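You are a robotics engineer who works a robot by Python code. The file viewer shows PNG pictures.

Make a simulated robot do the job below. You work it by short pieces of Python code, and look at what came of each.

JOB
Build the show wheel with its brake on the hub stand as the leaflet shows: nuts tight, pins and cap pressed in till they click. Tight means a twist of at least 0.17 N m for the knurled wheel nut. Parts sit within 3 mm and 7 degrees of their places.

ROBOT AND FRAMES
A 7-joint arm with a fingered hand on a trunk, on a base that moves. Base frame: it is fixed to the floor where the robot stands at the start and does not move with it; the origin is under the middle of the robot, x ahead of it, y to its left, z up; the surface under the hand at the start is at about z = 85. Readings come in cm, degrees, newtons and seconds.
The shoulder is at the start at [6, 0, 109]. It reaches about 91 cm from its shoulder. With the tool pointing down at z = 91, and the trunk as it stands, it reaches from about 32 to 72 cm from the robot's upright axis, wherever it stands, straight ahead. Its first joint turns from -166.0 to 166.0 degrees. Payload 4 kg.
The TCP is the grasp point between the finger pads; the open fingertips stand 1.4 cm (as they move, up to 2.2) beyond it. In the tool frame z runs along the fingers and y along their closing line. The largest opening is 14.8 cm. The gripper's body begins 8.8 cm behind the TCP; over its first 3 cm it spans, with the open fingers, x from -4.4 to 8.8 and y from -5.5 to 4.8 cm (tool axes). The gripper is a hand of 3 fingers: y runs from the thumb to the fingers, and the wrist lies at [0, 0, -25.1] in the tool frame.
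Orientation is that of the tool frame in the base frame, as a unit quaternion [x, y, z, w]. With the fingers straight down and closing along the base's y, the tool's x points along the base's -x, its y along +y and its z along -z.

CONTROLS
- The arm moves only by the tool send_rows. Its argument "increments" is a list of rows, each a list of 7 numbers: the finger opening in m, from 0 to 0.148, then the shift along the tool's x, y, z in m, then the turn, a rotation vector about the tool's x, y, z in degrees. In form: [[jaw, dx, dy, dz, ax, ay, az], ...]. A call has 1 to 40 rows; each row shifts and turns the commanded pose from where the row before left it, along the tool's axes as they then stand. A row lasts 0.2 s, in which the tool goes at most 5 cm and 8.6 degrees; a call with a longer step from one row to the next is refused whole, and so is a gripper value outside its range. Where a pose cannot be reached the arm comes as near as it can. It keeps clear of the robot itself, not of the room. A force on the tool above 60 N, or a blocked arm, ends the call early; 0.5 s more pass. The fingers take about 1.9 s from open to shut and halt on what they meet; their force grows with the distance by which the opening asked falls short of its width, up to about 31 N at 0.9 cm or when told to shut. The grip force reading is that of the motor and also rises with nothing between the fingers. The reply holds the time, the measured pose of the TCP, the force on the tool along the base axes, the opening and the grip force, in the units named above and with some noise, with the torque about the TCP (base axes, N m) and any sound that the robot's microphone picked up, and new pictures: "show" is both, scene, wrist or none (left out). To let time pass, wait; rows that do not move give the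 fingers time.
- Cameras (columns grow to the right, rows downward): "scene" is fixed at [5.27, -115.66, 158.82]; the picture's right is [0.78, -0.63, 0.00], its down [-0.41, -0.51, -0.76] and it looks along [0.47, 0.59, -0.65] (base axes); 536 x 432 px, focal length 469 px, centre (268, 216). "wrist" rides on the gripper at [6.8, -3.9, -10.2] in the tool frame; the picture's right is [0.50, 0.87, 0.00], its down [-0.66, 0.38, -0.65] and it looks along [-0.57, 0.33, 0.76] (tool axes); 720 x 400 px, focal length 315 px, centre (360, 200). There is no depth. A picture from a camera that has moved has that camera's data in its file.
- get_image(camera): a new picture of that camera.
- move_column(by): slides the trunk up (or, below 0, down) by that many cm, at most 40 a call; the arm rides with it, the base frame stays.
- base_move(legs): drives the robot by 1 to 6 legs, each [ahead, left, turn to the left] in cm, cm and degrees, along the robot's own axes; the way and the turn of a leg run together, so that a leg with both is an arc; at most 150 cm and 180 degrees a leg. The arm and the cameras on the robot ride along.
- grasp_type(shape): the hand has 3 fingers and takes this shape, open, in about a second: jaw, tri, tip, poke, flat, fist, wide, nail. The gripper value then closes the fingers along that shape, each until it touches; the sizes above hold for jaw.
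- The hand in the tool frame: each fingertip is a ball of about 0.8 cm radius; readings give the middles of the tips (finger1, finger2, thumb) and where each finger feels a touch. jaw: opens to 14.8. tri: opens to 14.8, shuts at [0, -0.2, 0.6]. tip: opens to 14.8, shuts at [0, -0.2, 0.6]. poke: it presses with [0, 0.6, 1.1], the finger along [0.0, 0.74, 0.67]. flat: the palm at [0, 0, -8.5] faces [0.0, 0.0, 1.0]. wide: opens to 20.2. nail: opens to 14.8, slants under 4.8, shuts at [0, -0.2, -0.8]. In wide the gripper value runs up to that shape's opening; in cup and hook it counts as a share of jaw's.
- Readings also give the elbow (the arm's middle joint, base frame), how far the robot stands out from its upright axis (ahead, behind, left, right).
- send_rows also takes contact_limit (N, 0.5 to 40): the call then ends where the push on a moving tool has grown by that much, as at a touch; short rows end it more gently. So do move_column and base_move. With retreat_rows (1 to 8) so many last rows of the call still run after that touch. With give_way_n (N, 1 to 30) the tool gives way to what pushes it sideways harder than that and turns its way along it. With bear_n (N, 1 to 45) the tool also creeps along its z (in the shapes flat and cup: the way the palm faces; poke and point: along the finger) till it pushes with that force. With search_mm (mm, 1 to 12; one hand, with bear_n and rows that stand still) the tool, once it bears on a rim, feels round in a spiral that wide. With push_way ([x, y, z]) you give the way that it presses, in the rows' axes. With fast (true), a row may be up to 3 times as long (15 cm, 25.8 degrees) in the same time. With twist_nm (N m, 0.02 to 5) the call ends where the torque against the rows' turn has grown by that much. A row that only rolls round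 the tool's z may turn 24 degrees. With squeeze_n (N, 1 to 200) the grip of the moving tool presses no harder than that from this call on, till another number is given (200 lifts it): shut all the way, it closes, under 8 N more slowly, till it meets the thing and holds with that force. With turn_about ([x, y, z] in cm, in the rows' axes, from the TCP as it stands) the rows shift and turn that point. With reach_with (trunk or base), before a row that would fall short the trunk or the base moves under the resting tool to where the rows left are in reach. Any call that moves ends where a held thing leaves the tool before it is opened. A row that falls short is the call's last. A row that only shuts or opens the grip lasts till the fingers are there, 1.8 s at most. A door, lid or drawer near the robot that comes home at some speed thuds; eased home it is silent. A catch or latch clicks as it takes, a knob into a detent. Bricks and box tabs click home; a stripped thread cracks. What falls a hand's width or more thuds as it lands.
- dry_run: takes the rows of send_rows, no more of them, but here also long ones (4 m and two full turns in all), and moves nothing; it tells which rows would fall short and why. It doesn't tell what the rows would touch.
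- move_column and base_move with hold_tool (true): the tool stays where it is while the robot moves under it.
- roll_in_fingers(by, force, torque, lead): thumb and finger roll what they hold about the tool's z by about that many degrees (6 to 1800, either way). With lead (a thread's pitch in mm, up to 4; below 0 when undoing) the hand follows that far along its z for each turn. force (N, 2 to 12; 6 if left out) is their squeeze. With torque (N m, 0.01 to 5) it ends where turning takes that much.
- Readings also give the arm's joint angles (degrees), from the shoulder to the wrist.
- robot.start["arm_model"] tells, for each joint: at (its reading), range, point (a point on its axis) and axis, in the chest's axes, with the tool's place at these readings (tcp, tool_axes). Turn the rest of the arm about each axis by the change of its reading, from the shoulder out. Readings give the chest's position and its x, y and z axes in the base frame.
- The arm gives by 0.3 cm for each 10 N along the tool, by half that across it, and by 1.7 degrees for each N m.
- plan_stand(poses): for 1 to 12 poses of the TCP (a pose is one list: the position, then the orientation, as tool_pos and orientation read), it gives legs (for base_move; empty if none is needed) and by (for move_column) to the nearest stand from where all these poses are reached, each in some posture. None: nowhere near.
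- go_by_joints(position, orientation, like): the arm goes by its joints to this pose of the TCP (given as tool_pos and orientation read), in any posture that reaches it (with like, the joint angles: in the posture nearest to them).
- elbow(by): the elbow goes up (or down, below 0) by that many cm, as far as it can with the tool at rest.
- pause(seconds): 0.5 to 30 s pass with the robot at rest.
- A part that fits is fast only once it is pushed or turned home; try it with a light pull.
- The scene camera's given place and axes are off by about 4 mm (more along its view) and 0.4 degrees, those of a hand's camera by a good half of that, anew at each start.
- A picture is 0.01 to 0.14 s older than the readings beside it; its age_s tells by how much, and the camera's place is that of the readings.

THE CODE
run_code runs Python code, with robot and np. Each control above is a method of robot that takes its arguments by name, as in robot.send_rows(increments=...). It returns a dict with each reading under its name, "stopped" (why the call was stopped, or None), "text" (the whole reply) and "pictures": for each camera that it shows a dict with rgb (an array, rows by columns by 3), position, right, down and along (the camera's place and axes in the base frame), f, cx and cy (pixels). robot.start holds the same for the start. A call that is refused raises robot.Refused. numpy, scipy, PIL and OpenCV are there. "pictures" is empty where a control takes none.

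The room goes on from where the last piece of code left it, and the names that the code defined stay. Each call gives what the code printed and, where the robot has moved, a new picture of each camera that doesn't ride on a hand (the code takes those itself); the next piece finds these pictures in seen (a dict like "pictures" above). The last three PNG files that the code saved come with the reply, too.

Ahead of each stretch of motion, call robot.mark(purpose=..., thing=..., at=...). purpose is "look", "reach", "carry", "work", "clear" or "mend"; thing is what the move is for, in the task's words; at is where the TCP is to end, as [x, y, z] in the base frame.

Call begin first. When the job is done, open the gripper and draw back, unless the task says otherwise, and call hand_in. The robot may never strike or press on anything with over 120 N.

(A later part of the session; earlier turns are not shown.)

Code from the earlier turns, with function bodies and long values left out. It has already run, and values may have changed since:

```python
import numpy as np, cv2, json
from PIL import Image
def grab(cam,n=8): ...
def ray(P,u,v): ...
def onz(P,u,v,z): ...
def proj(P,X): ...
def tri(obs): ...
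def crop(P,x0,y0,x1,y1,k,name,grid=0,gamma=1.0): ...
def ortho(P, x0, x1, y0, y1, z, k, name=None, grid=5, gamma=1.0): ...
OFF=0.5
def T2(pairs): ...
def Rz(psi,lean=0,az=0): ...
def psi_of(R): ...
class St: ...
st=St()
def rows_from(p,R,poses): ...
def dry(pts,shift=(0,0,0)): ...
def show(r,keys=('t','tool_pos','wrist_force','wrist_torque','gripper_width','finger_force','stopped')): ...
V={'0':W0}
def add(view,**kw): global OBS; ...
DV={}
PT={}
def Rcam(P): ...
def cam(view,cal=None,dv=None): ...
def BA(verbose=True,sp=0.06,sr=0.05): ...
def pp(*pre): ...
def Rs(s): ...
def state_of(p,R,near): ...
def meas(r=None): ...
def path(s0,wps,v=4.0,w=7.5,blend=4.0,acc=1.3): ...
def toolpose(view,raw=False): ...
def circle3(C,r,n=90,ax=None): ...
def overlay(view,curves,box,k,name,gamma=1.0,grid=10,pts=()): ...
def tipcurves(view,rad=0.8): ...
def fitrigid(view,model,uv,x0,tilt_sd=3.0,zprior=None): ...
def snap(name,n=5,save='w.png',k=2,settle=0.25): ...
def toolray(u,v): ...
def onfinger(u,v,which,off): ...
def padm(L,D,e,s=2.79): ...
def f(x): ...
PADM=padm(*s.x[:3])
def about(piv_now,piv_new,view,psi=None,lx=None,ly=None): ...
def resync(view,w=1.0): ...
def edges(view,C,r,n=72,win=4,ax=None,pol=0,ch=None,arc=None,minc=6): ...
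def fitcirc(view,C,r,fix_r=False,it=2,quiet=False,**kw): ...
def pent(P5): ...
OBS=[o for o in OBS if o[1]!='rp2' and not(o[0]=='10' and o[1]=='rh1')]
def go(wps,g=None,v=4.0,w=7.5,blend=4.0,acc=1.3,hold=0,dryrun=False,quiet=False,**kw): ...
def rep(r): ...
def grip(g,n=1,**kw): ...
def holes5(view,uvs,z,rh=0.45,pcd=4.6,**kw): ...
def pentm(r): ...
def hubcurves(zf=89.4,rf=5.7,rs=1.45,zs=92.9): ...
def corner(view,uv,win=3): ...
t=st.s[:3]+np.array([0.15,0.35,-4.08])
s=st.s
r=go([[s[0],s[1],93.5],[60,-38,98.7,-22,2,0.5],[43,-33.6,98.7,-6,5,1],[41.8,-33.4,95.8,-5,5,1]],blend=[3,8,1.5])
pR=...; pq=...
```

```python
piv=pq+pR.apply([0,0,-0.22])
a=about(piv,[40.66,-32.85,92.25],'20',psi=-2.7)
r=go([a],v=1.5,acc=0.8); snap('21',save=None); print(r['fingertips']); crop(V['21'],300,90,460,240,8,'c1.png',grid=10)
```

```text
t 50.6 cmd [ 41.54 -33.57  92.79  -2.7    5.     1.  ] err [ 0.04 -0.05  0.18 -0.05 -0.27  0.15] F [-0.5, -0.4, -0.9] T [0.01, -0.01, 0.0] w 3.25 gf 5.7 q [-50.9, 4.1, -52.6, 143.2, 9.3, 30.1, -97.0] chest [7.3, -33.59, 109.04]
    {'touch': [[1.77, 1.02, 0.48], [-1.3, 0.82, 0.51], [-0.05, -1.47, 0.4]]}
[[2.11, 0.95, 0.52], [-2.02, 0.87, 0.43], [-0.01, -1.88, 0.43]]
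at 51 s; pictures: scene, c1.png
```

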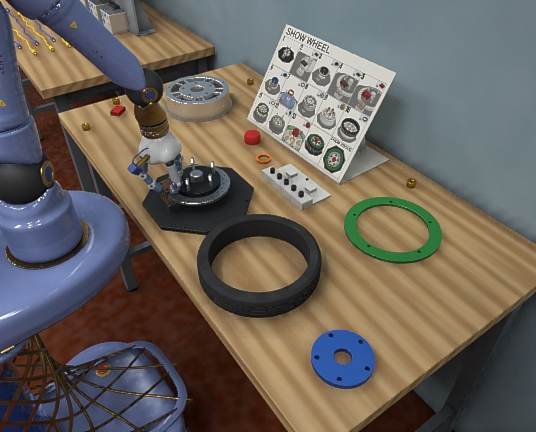

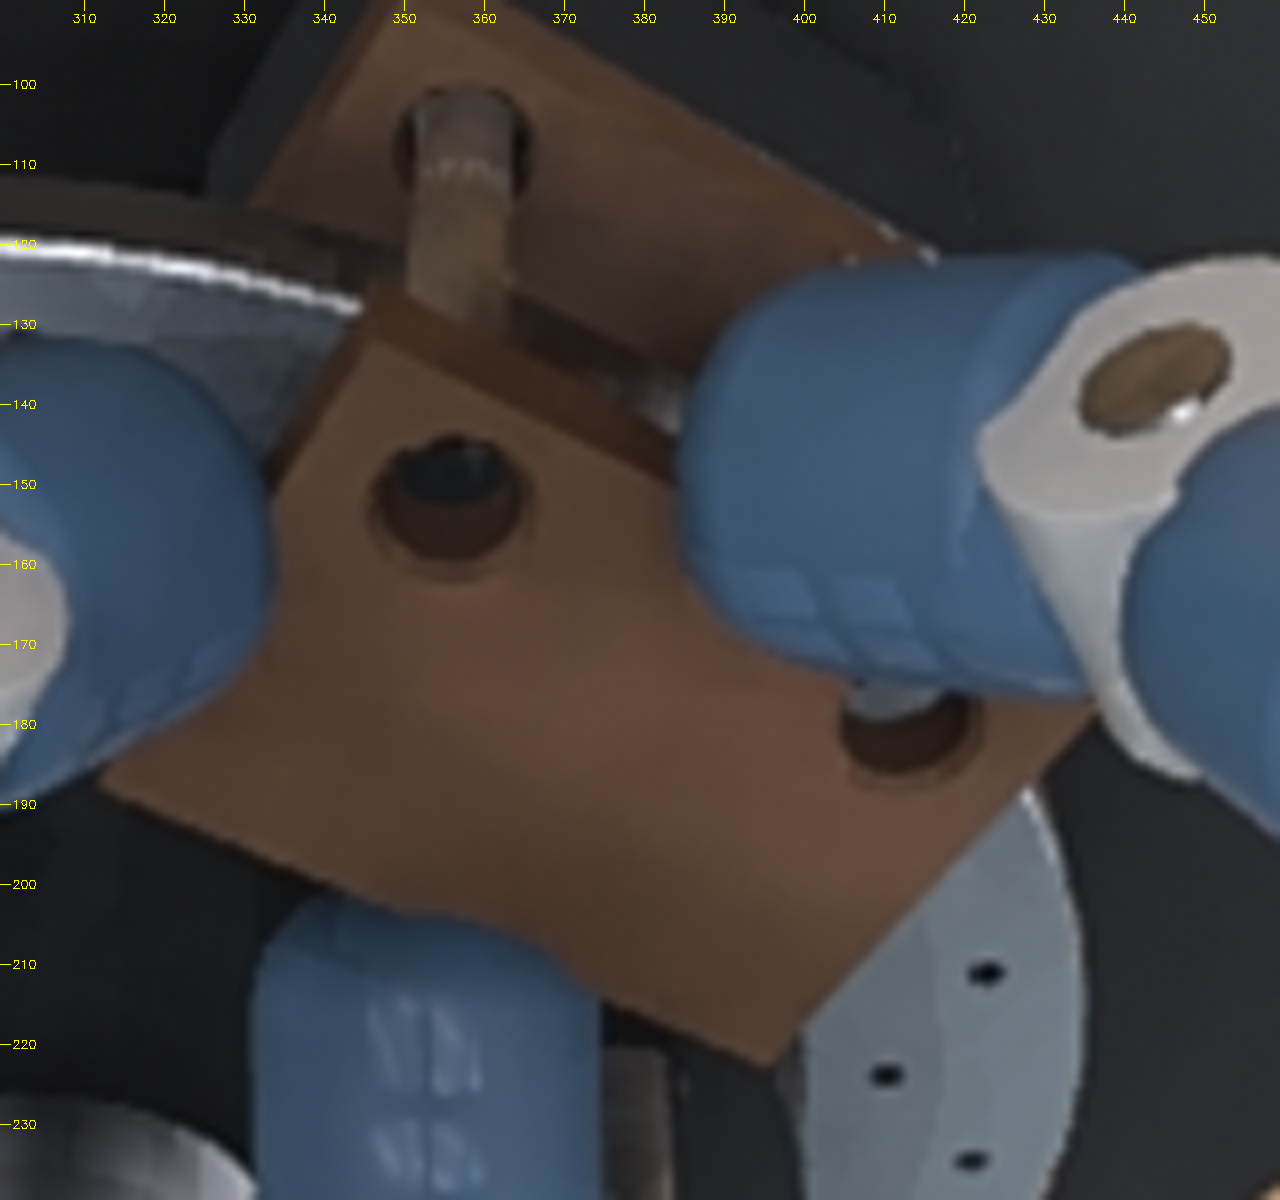

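```python
P=cam('21'); print({k:np.round(proj(P,PT[k])-OFF,1) for k in ('gpR','gpL','studB','studD','studE','studA','octL1','oct6','spig')})
pq,pR=fitrigid('21',[PADM[k] for k in('a','c','d','h1','h2')],[(346.2,132),(395.4,223),(311.5,187.3),(356.1,152.7),(413.2,179.8)],[40.7,-32.9,92.5,-4],tilt_sd=10)
overlay('21',[np.array([PT[k],PT[k]-[0,0,2.9]]) for k in('gpL','gpR')],(180,30,540,330),4,'c1.png',pts=[PT[k] for k in ('gpR','gpL','studB','studD','studE','studA','octL1','oct6','spig')])
```

```text
{'gpR': array([358.9, 140.8]), 'gpL': array([412.8, 168.6]), 'studB': array([379.7, 277.4]), 'studD': array([270.4, 322.1]), 'studE': array([209.5, 280.7]), 'studA': array([275.9, 241.3]), 'octL1': array([513.9,  73.8]), 'oct6': array([110.4, 164. ]), 'spig': array([303.4, 269. ])}
fit [ 40.731 -32.895  92.44   -2.673   0.836  -4.608] res px [-0.2 -0.3 -0.1 -0.3  0.1  0.3  0.2 -0.1 -0.   0.4] sd [0.043 0.022 0.06  0.268 0.531 0.645]
at 51 s; pictures: c1.png
```

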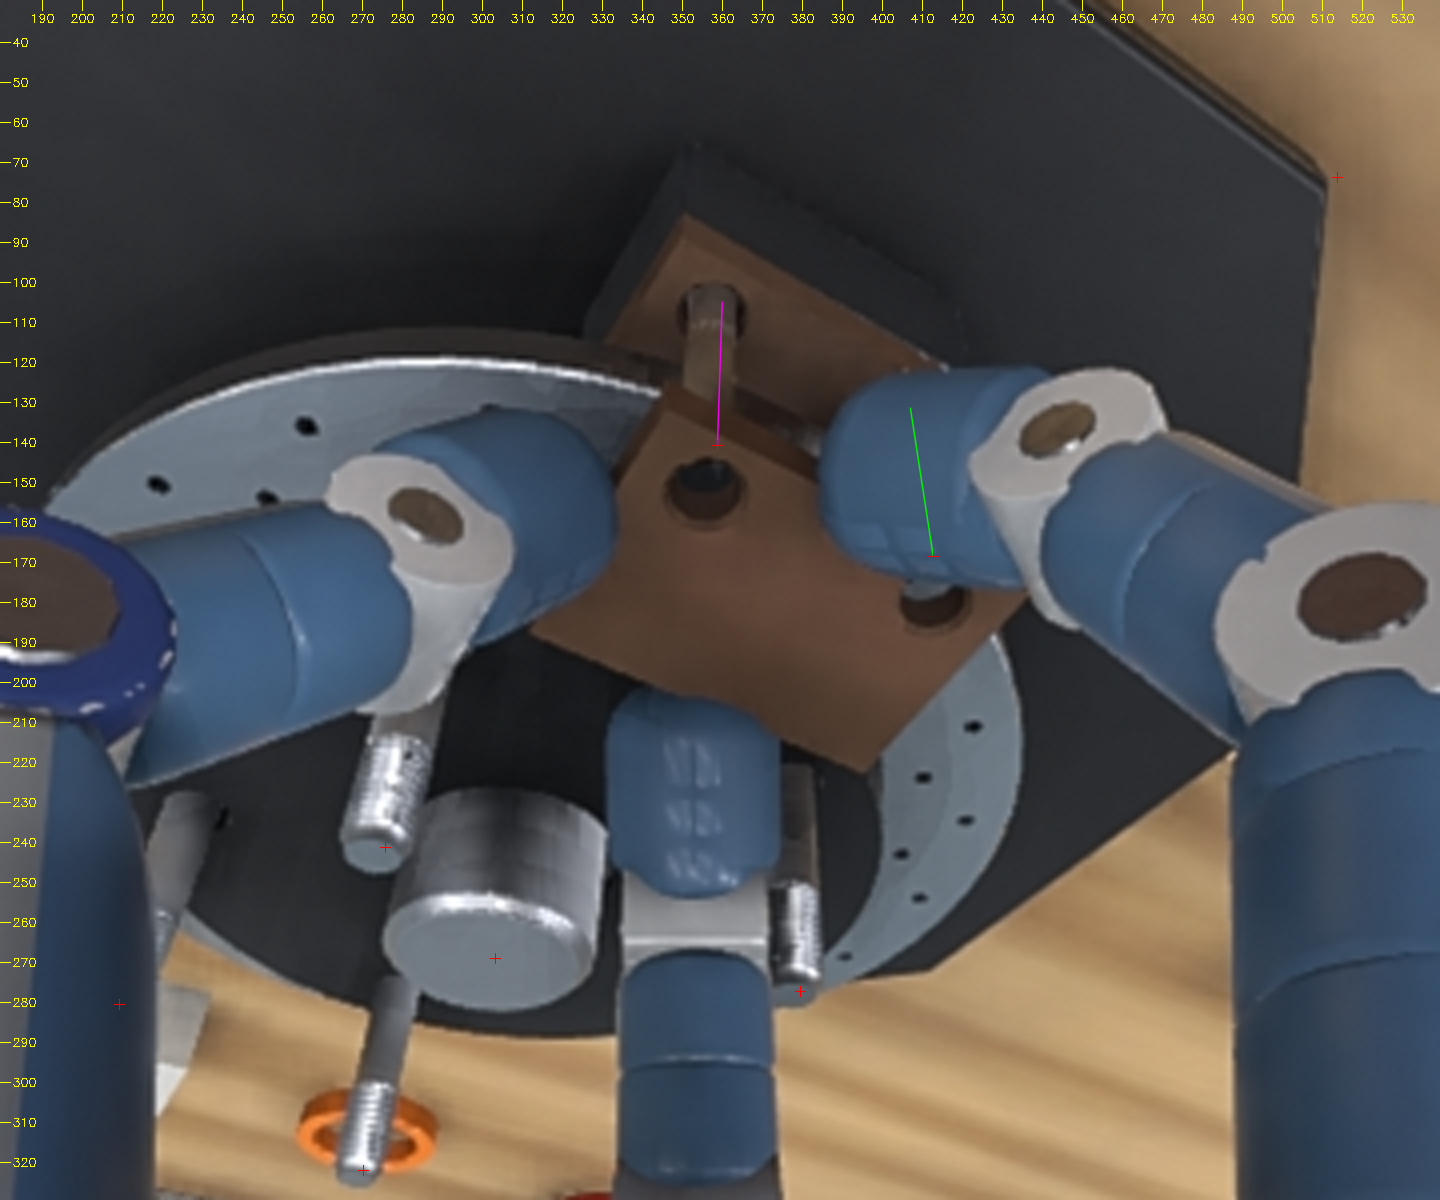

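```python
s=st.s.copy()
r=go([[s[0],s[1]-0.02,s[2]-1.15]],v=0.4,acc=0.3,contact_limit=5); snap('22',save=None); print(r['fingertips']); crop(V['22'],260,90,500,270,6,'c1.png',grid=10)
```

```text
t 52.0 cmd [ 41.54 -33.58  92.1   -2.7    5.     1.  ] err [-0.09  0.05  0.02 -0.05 -0.27  0.26] F [0.9, -0.7, 1.0] T [-0.01, -0.04, -0.04] w 3.28 gf 9.4 q [-53.3, 6.5, -55.8, 143.8, 14.4, 28.6, -102.1] chest [7.29, -33.6, 109.04]
   STOP stopped in row 4: the force on the tool changed by as much as was asked; the commanded pose now lies on the row's line, as far along as the tool got
    {'touch': [[1.91, 0.81, 0.43], [-1.35, 0.89, 0.47], [-0.01, -1.51, 0.32]]}
[[1.95, 0.89, 0.49], [-1.89, 0.82, 0.39], [0.11, -1.81, 0.3]]
at 52 s; pictures: scene, c1.png
```

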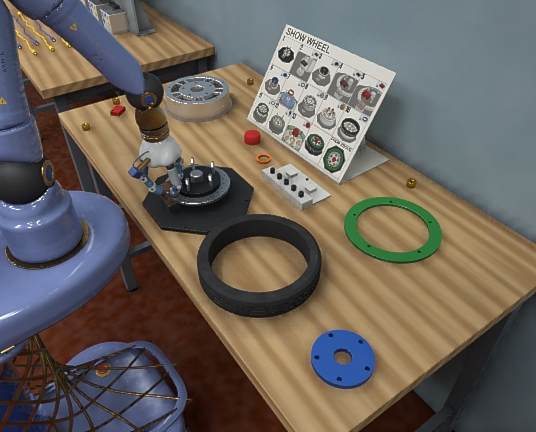

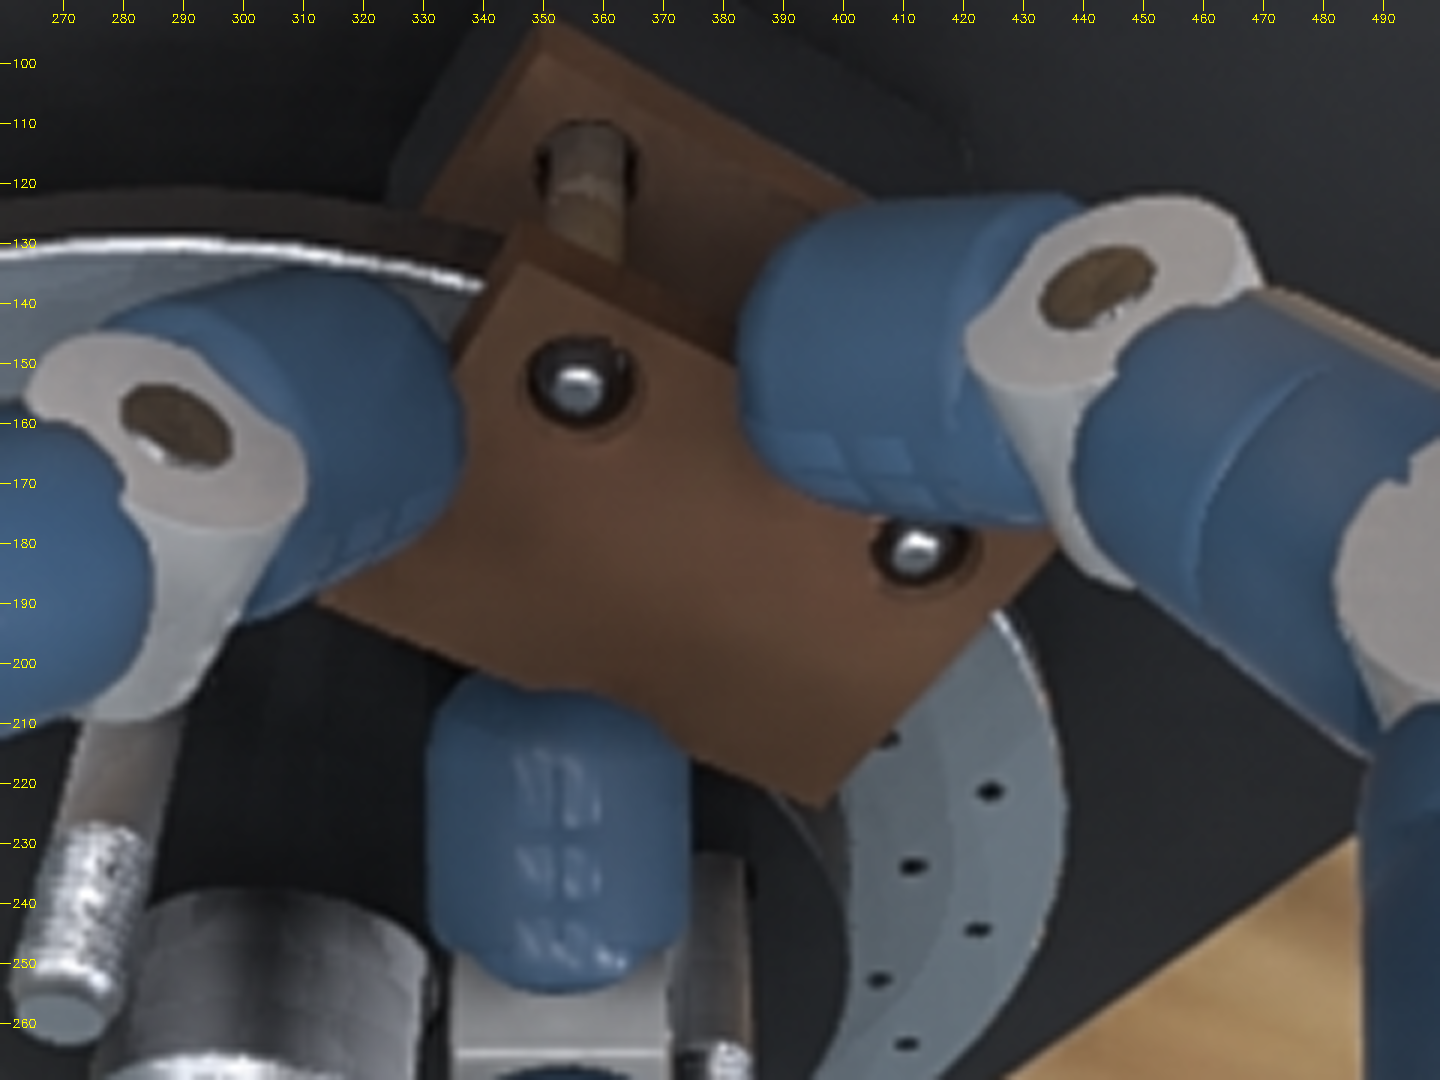

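```python
robot.mark(purpose='clear',thing='second brake pad',at=[41.4,-34.2,98])
s=st.s.copy()
r=go([[s[0]-0.05,s[1]-0.6,s[2]+0.35]],g=5.2,v=0.4,acc=0.25); snap('23',save=None); print(r['fingertips']); crop(V['23'],230,70,510,280,5,'c1.png',grid=10)
```

```text
t 53.1 cmd [ 41.49 -34.18  92.45  -2.7    5.     1.  ] err [-0.15 -0.09  0.14 -0.17 -0.38  0.37] F [0.1, 0.0, -0.5] T [0.01, -0.01, 0.01] w 4.7 gf 0.2 q [-53.4, 5.0, -57.0, 143.8, 11.8, 29.4, -101.0] chest [7.28, -33.61, 109.05]
[[2.67, 1.38, 0.49], [-2.73, 1.49, 0.44], [0.07, -2.82, 0.52]]
at 53 s; pictures: scene, c1.png
```

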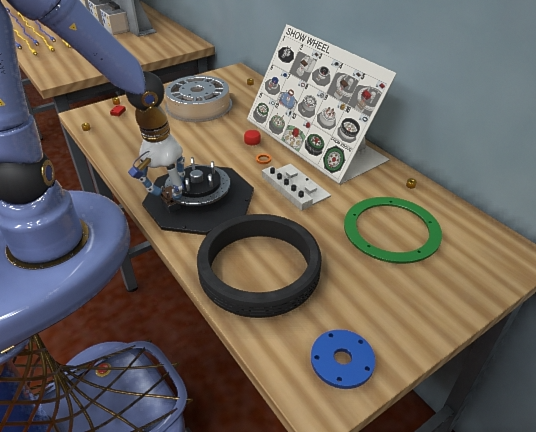

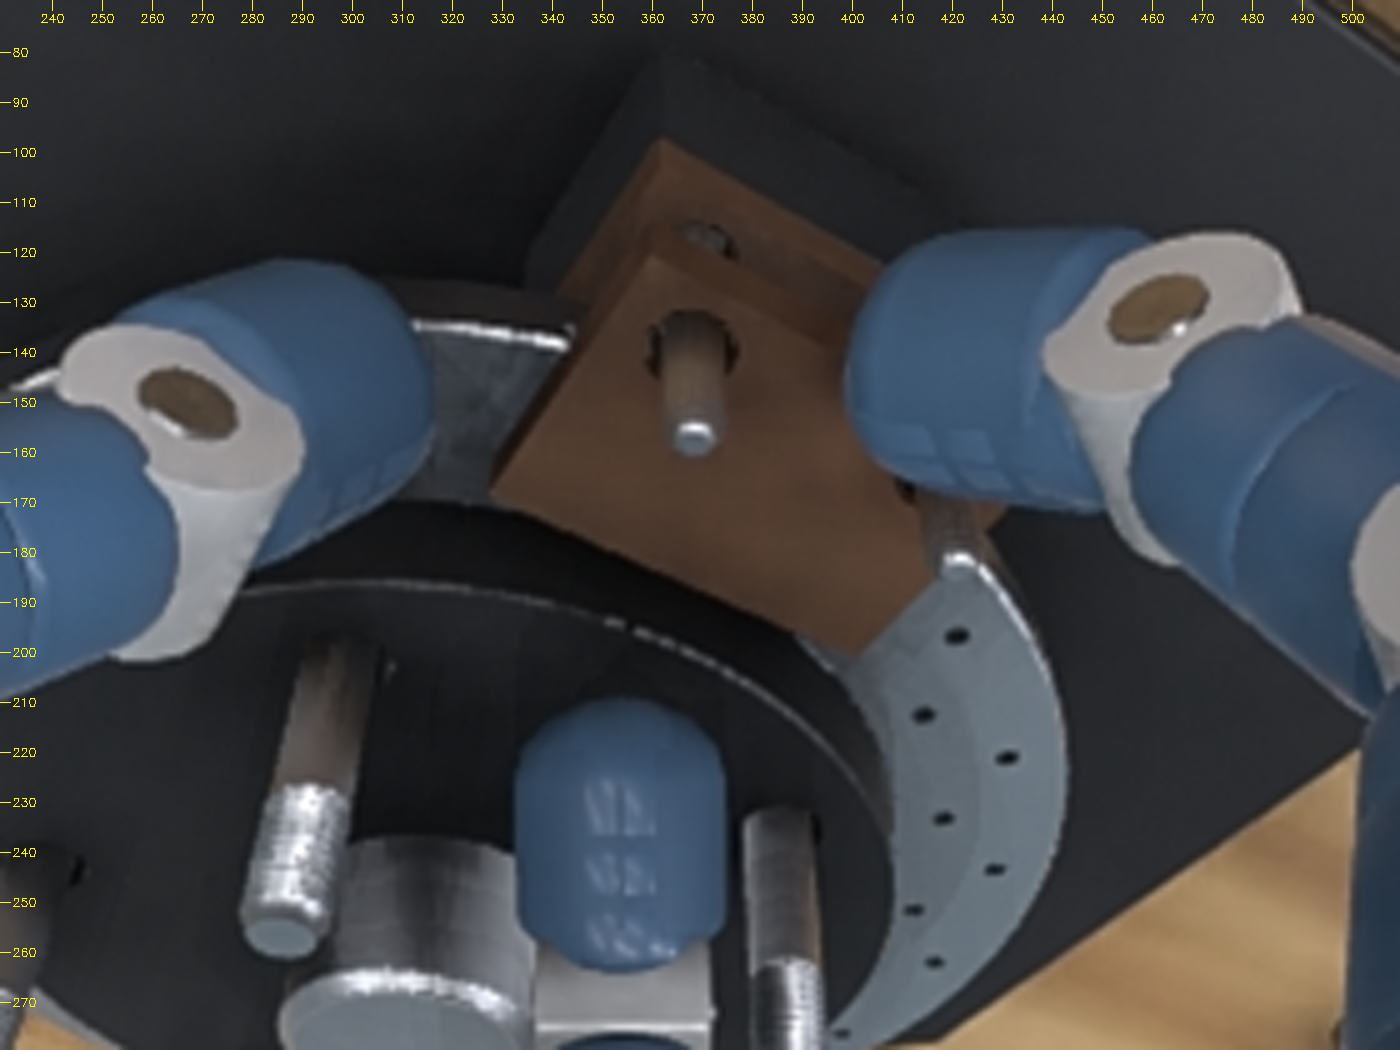

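```python
a=crop(V['12'],590,90,720,200,5,None,grid=10); b=crop(V['13'],590,130,720,240,5,None,grid=10); c=crop(V['10'],590,20,720,130,5,None,grid=10); d=crop(V['6b'],590,260,720,370,5,None,grid=10)
Image.fromarray(np.vstack([np.hstack([a,b]),np.hstack([c,d])])).save('c1.png')
pp('cal')
```

```text
cal1 [50.85 20.21 86.57] | cal2 [53.18 21.88 86.51] |
at 53 s; pictures: c1.png
```

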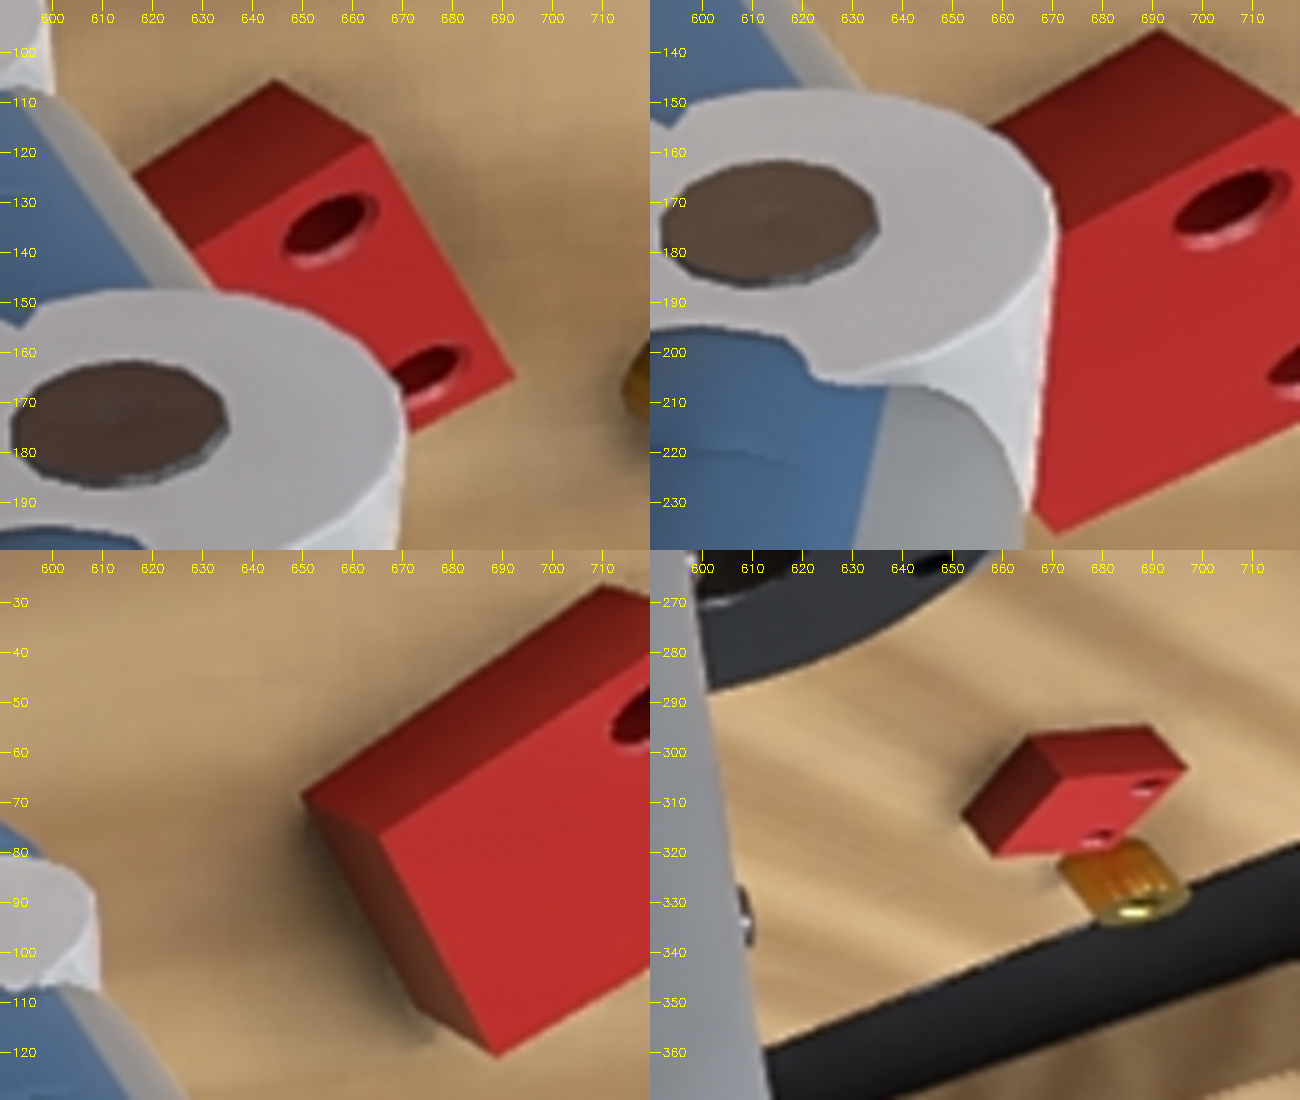

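```python
add('12',cal1=(655.6,135.4),ca=(663.7,117.8),cb=(692.8,165),ca0=(644.7,105.6))
add('13',cal1=(706,171.3),cc=(671,236.7),ca0=(691.2,135.4))
add('10',cd=(665.7,76.6),cc=(689,121.2),cd0=(649.6,68.6),ca0=(710,26.3))
add('6b',cal1=(688.8,307.2),cal2=(679,317),ca=(697,303),cd=(671.8,305),cc=(658.7,321),cd0=(665.3,297),ca0=(689,294.6))
BA(sp=0.15,sr=0.08,verbose=False); pp('ca','cb','cc','cd')
a,b,c,d=[PT[k] for k in('ca','cb','cc','cd')]; b=onz(cam('12'),693.3,165.5,a[2]); print(b,np.linalg.norm(a-b),np.linalg.norm(a-d),np.linalg.norm(c-d))
cc=(a+c)/2; ang=np.degrees(np.arctan2(*(c-d)[1::-1]))-90; print(cc,ang)
ex=np.array([np.cos(np.radians(ang)),np.sin(np.radians(ang))]); ey=np.array([-ex[1],ex[0]])
gxy=cc[:2]-0.7*ey; L=3*ex+3*ey; print(gxy,L)
go([[41.0,-34.2,98.5,-3,4,1],[46,-10,99,-25,4,0],[gxy[0],gxy[1],96,ang,L[0],L[1]],[gxy[0],gxy[1],86.6]],dryrun=True)
```

```text
ca [49.85 20.44 86.37] | ca0 [49.82 20.41 85.04] | cal1 [50.83 20.38 86.39] | cal2 [53.12 22.02 86.38] | cc [55.05 20.35 86.49] | cd [51.62 18.   86.31] | cd0 [51.53 17.83 85.16] | 
Traceback (most recent call last):
  File "code53", line 7, in <module>
    a,b,c,d=[PT[k] for k in('ca','cb','cc','cd')]; b=onz(cam('12'),693.3,165.5,a[2]); print(b,np.linalg.norm(a-b),np.linalg.norm(a-d),np.linalg.norm(c-d))
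             ~~^^^
KeyError: 'cb'
at 53 s; pictures: none, as the robot has not moved
```

```python
a,c,d=[PT[k] for k in('ca','cc','cd')]; b=onz(cam('12'),693.3,165.5,a[2]); print(b,np.linalg.norm(a-b),np.linalg.norm(a-d),np.linalg.norm(c-d))
cc=(a+c)/2; ang=np.degrees(np.arctan2(*(c-d)[1::-1]))-90; print(cc,ang)
ex=np.array([np.cos(np.radians(ang)),np.sin(np.radians(ang))]); ey=np.array([-ex[1],ex[0]])
gxy=cc[:2]-0.7*ey; L=3*ex+3*ey; print(gxy,L)
go([[41.0,-34.2,98.5,-3,4,1],[46,-10,99,-25,4,0],[gxy[0],gxy[1],94,ang,L[0],L[1]],[gxy[0],gxy[1],86.5]],dryrun=True)
```

```text
[53.386 22.966 86.372] 4.346920235522515 3.016537524087135 4.161056329471528
[52.45  20.396 86.433] -55.512263789277
[51.873 20.   ] [ 4.171 -0.774]
19 every row is in reach
fingertips at the last pose, as now bent (base frame): [[51.5, 23.0, 86.2], [54.5, 18.5, 86.5], [49.5, 18.3, 86.2]]
at 53 s; pictures: scene
```

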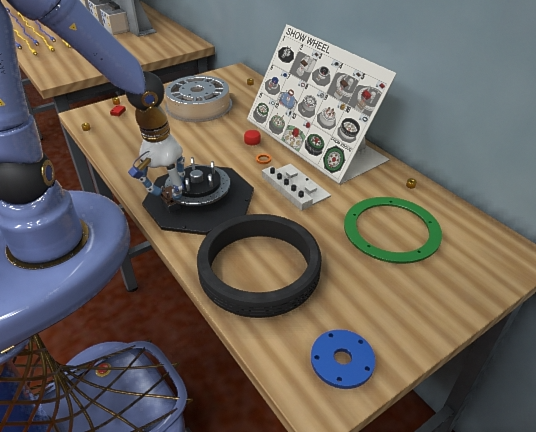

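```python
gxy=cc[:2]-0.85*ey
robot.mark(purpose='reach',thing='caliper',at=[float(gxy[0]),float(gxy[1]),86.6])
r=go([[41.0,-34.2,98.5,-3,4,1],[46,-10,98.5,-25,3,1],[gxy[0],gxy[1],95,ang,1.5,1.5],[gxy[0],gxy[1],90.5]],g=[5.2,5.9,5.9,5.9],blend=[3,8,3]); snap('24')
```

```text
t 57.3 cmd [ 51.75  19.91  90.5  -55.51   1.5    1.5 ] err [-0.26 -0.24  0.   -0.03 -0.34 -0.04] F [-0.2, 0.1, 0.3] T [0.02, 0.0, 0.02] w 5.99 gf 0.0 q [-63.3, 69.5, -30.6, 34.3, 29.0, 78.6, 11.5] chest [7.3, -33.58, 109.01]
at 57 s; pictures: scene, w.png
```

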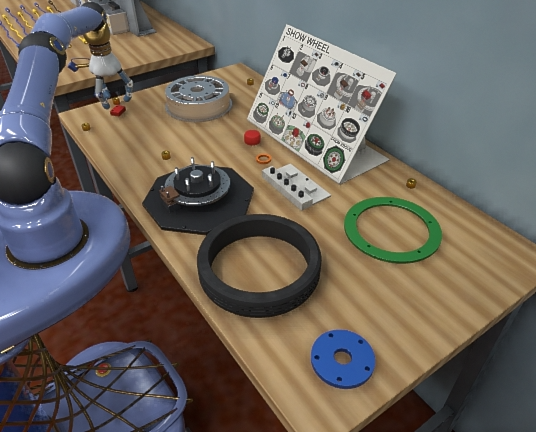

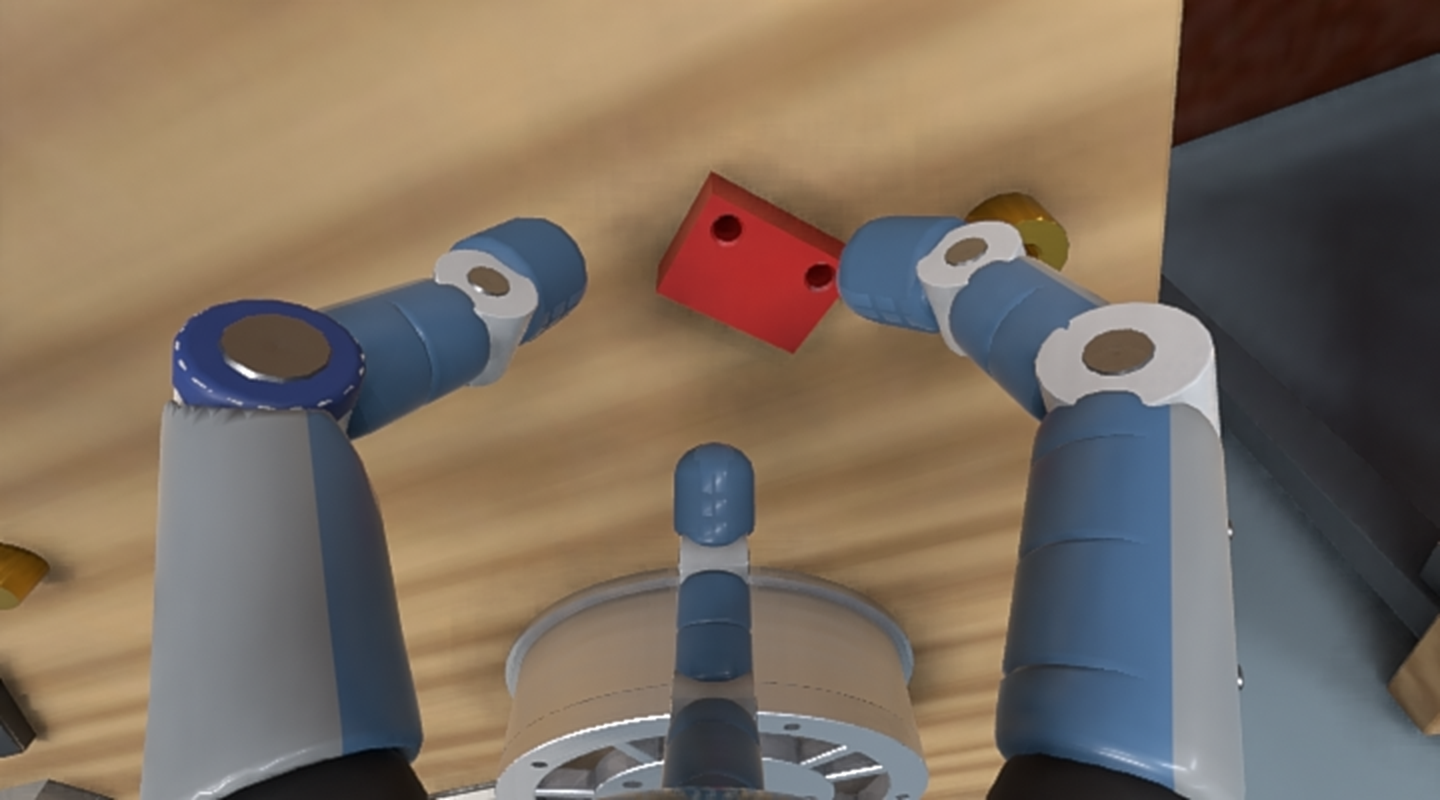

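```python
crop(V['24'],310,70,440,190,10,'c1.png',grid=10)
for k in('ca','cc','cd','cal1','cal2','ca0'): print(k,proj(cam('24'),PT[k])-OFF)
```

```text
ca [354.289  96.067]
cc [392.813 176.308]
cd [327.623 144.19 ]
cal1 [362.001 114.077]
cal2 [408.669 137.4  ]
ca0 [352.999  84.702]
at 57 s; pictures: c1.png
```

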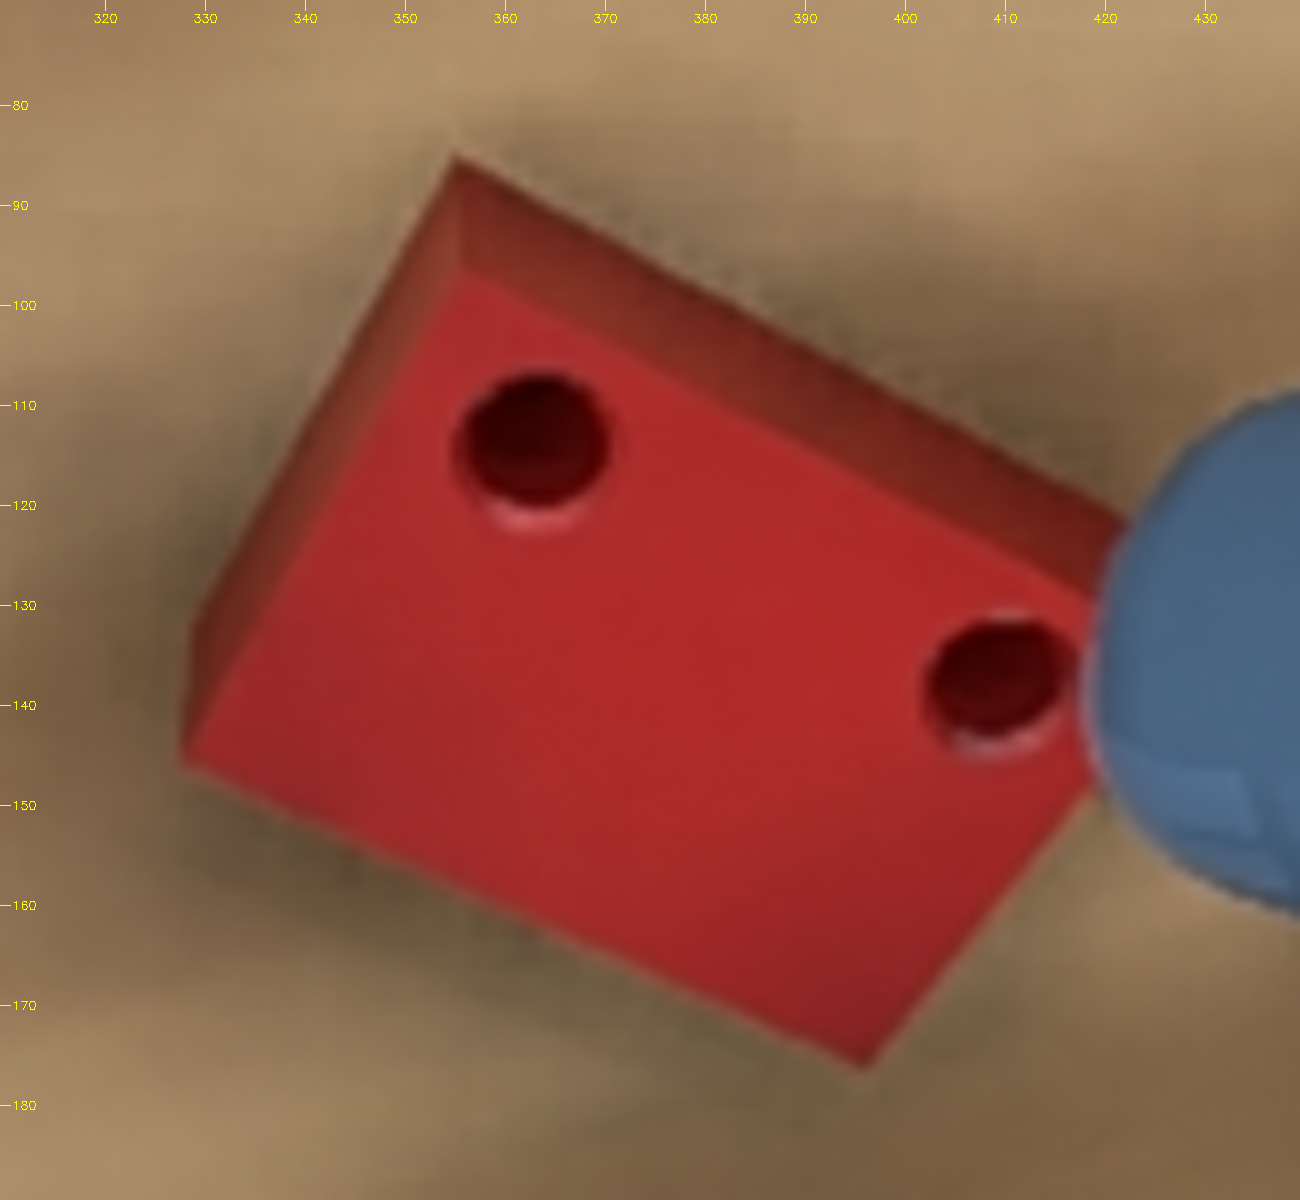

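```python
q,Rq=fitrigid('24',[PADM[k] for k in('a','c','d','h1','h2')],[(355.7,96.4),(396,177),(327.4,145.8),(363.2,114.4),(409.3,137.9)],[52,21,86.4,-55],tilt_sd=0.1)
p,R=toolpose('24'); print(p,onz(cam('24'),355.5,85.2,85.1),q+Rq.apply(PADM['a']))
g=q+Rq.apply([0.95,-0.85,0]); ang=np.degrees(np.arctan2(*Rq.apply([1,0,0])[1::-1])); t=st.s[:3]+(g+[0,0,0.2]-p); print(t,ang)
r=go([[t[0],t[1],t[2]+2,ang],t],blend=1,v=2,contact_limit=3)
snap('25',save=None); r=grip(0,n=2,squeeze_n=12); snap('26',save=None)
a=crop(V['25'],230,80,500,270,4,None,grid=10); b=crop(V['26'],230,80,500,270,4,None,grid=10); Image.fromarray(np.vstack([a,b])).save('c1.png')
```

```text
fit [ 52.073  21.236  86.288 -54.719   0.014  -0.013] res px [-0.1  0.1 -0.4 -0.2 -0.1  0.4  0.5 -0.1  0.2 -0.2] sd [0.037 0.015 0.067 0.25  0.099 0.099]
[51.466 19.598 90.671] [49.838 20.511 85.1  ] [49.927 20.469 86.287]
[52.211 20.286 86.317] -54.71911555861229
t 59.4 cmd [ 52.21  20.29  86.32 -54.72   1.5    1.5 ] err [-0.11 -0.09  0.27 -0.21  0.07  0.27] F [0.9, -0.7, 0.5] T [-0.01, 0.03, -0.01] w 5.98 gf 0.1 q [-61.9, 74.5, -29.5, 30.7, 29.1, 76.1, 11.6] chest [7.29, -33.58, 109.01]
    {'touch': [None, None, [-0.54, -4.08, 1.34]]}
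t 61.3 cmd [ 52.21  20.29  86.32 -54.72   1.5    1.5 ] err [-0.05 -0.13  0.26 -0.21  0.07  0.27] F [-0.18, -0.12, 0.55] T [0.0, -0.04, -0.01] w 3.36 gf 11.8 q [-61.9, 74.5, -29.5, 30.9, 29.1, 76.0, 11.5] chest [7.3, -33.58, 109.01]
    {'touch': [[1.63, 0.87, 0.64], [-1.48, 0.99, 0.41], [-0.04, -1.3, 0.45]]}
   tips [[2.01, 0.93, 0.45], [-2.08, 0.9, 0.38], [-0.01, -1.91, 0.32]] r [2.21 2.27 1.91]
at 61 s; pictures: scene, c1.png
```

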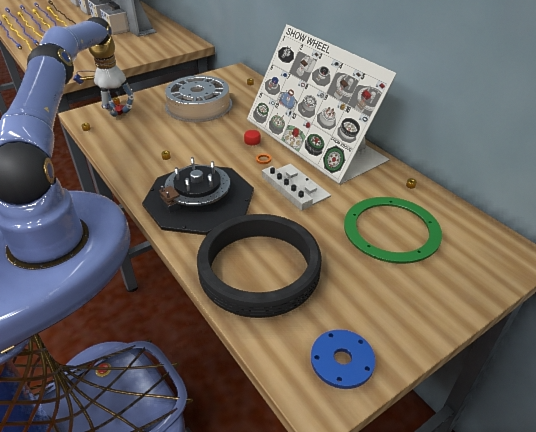

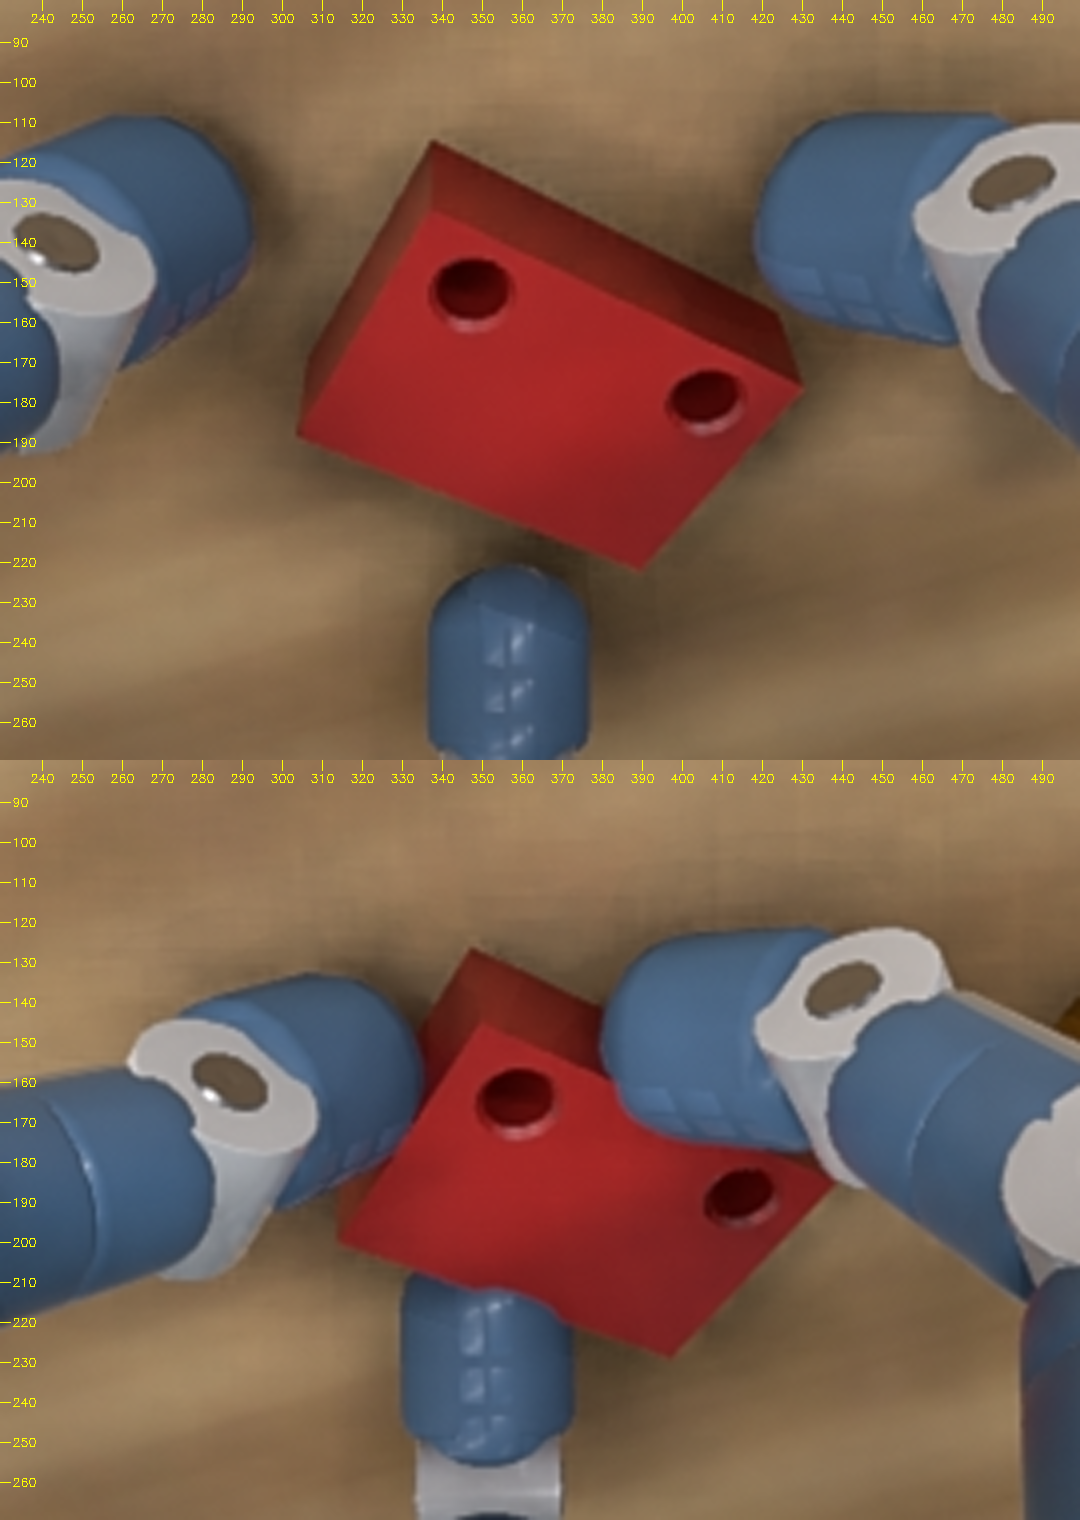

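```python
robot.mark(purpose='carry',thing='caliper',at=[41.6,-33.7,92.2])
s=st.s
r=go([[s[0]-0.3,s[1]-0.5,93],[45,-12,98.3,-25,2,1],[41.4,-30,98.3,-5,3,1],[41.5,-33.7,95.8,-3,3,1]],blend=[3,8,1.5]); snap('27'); print(r['fingertips'])
crop(V['27'],300,70,460,250,7,'c1.png',grid=10)
```

```text
t 65.3 cmd [ 41.5 -33.7  95.8  -3.    3.    1. ] err [-0.29 -0.12  0.27  0.02  0.02  0.41] F [0.3, -0.2, -0.5] T [0.01, -0.03, 0.0] w 3.28 gf 12.4 q [-52.8, -3.1, -52.9, 140.5, -1.5, 38.3, -86.3] chest [7.19, -33.75, 109.14]
    {'touch': [[1.62, 0.95, 0.53], [-1.52, 0.92, 0.52], [-0.01, -1.2, 0.31]]}
[[2.05, 0.83, 0.54], [-2.08, 0.9, 0.38], [0.03, -1.82, 0.33]]
at 65 s; pictures: scene, w.png, c1.png
```

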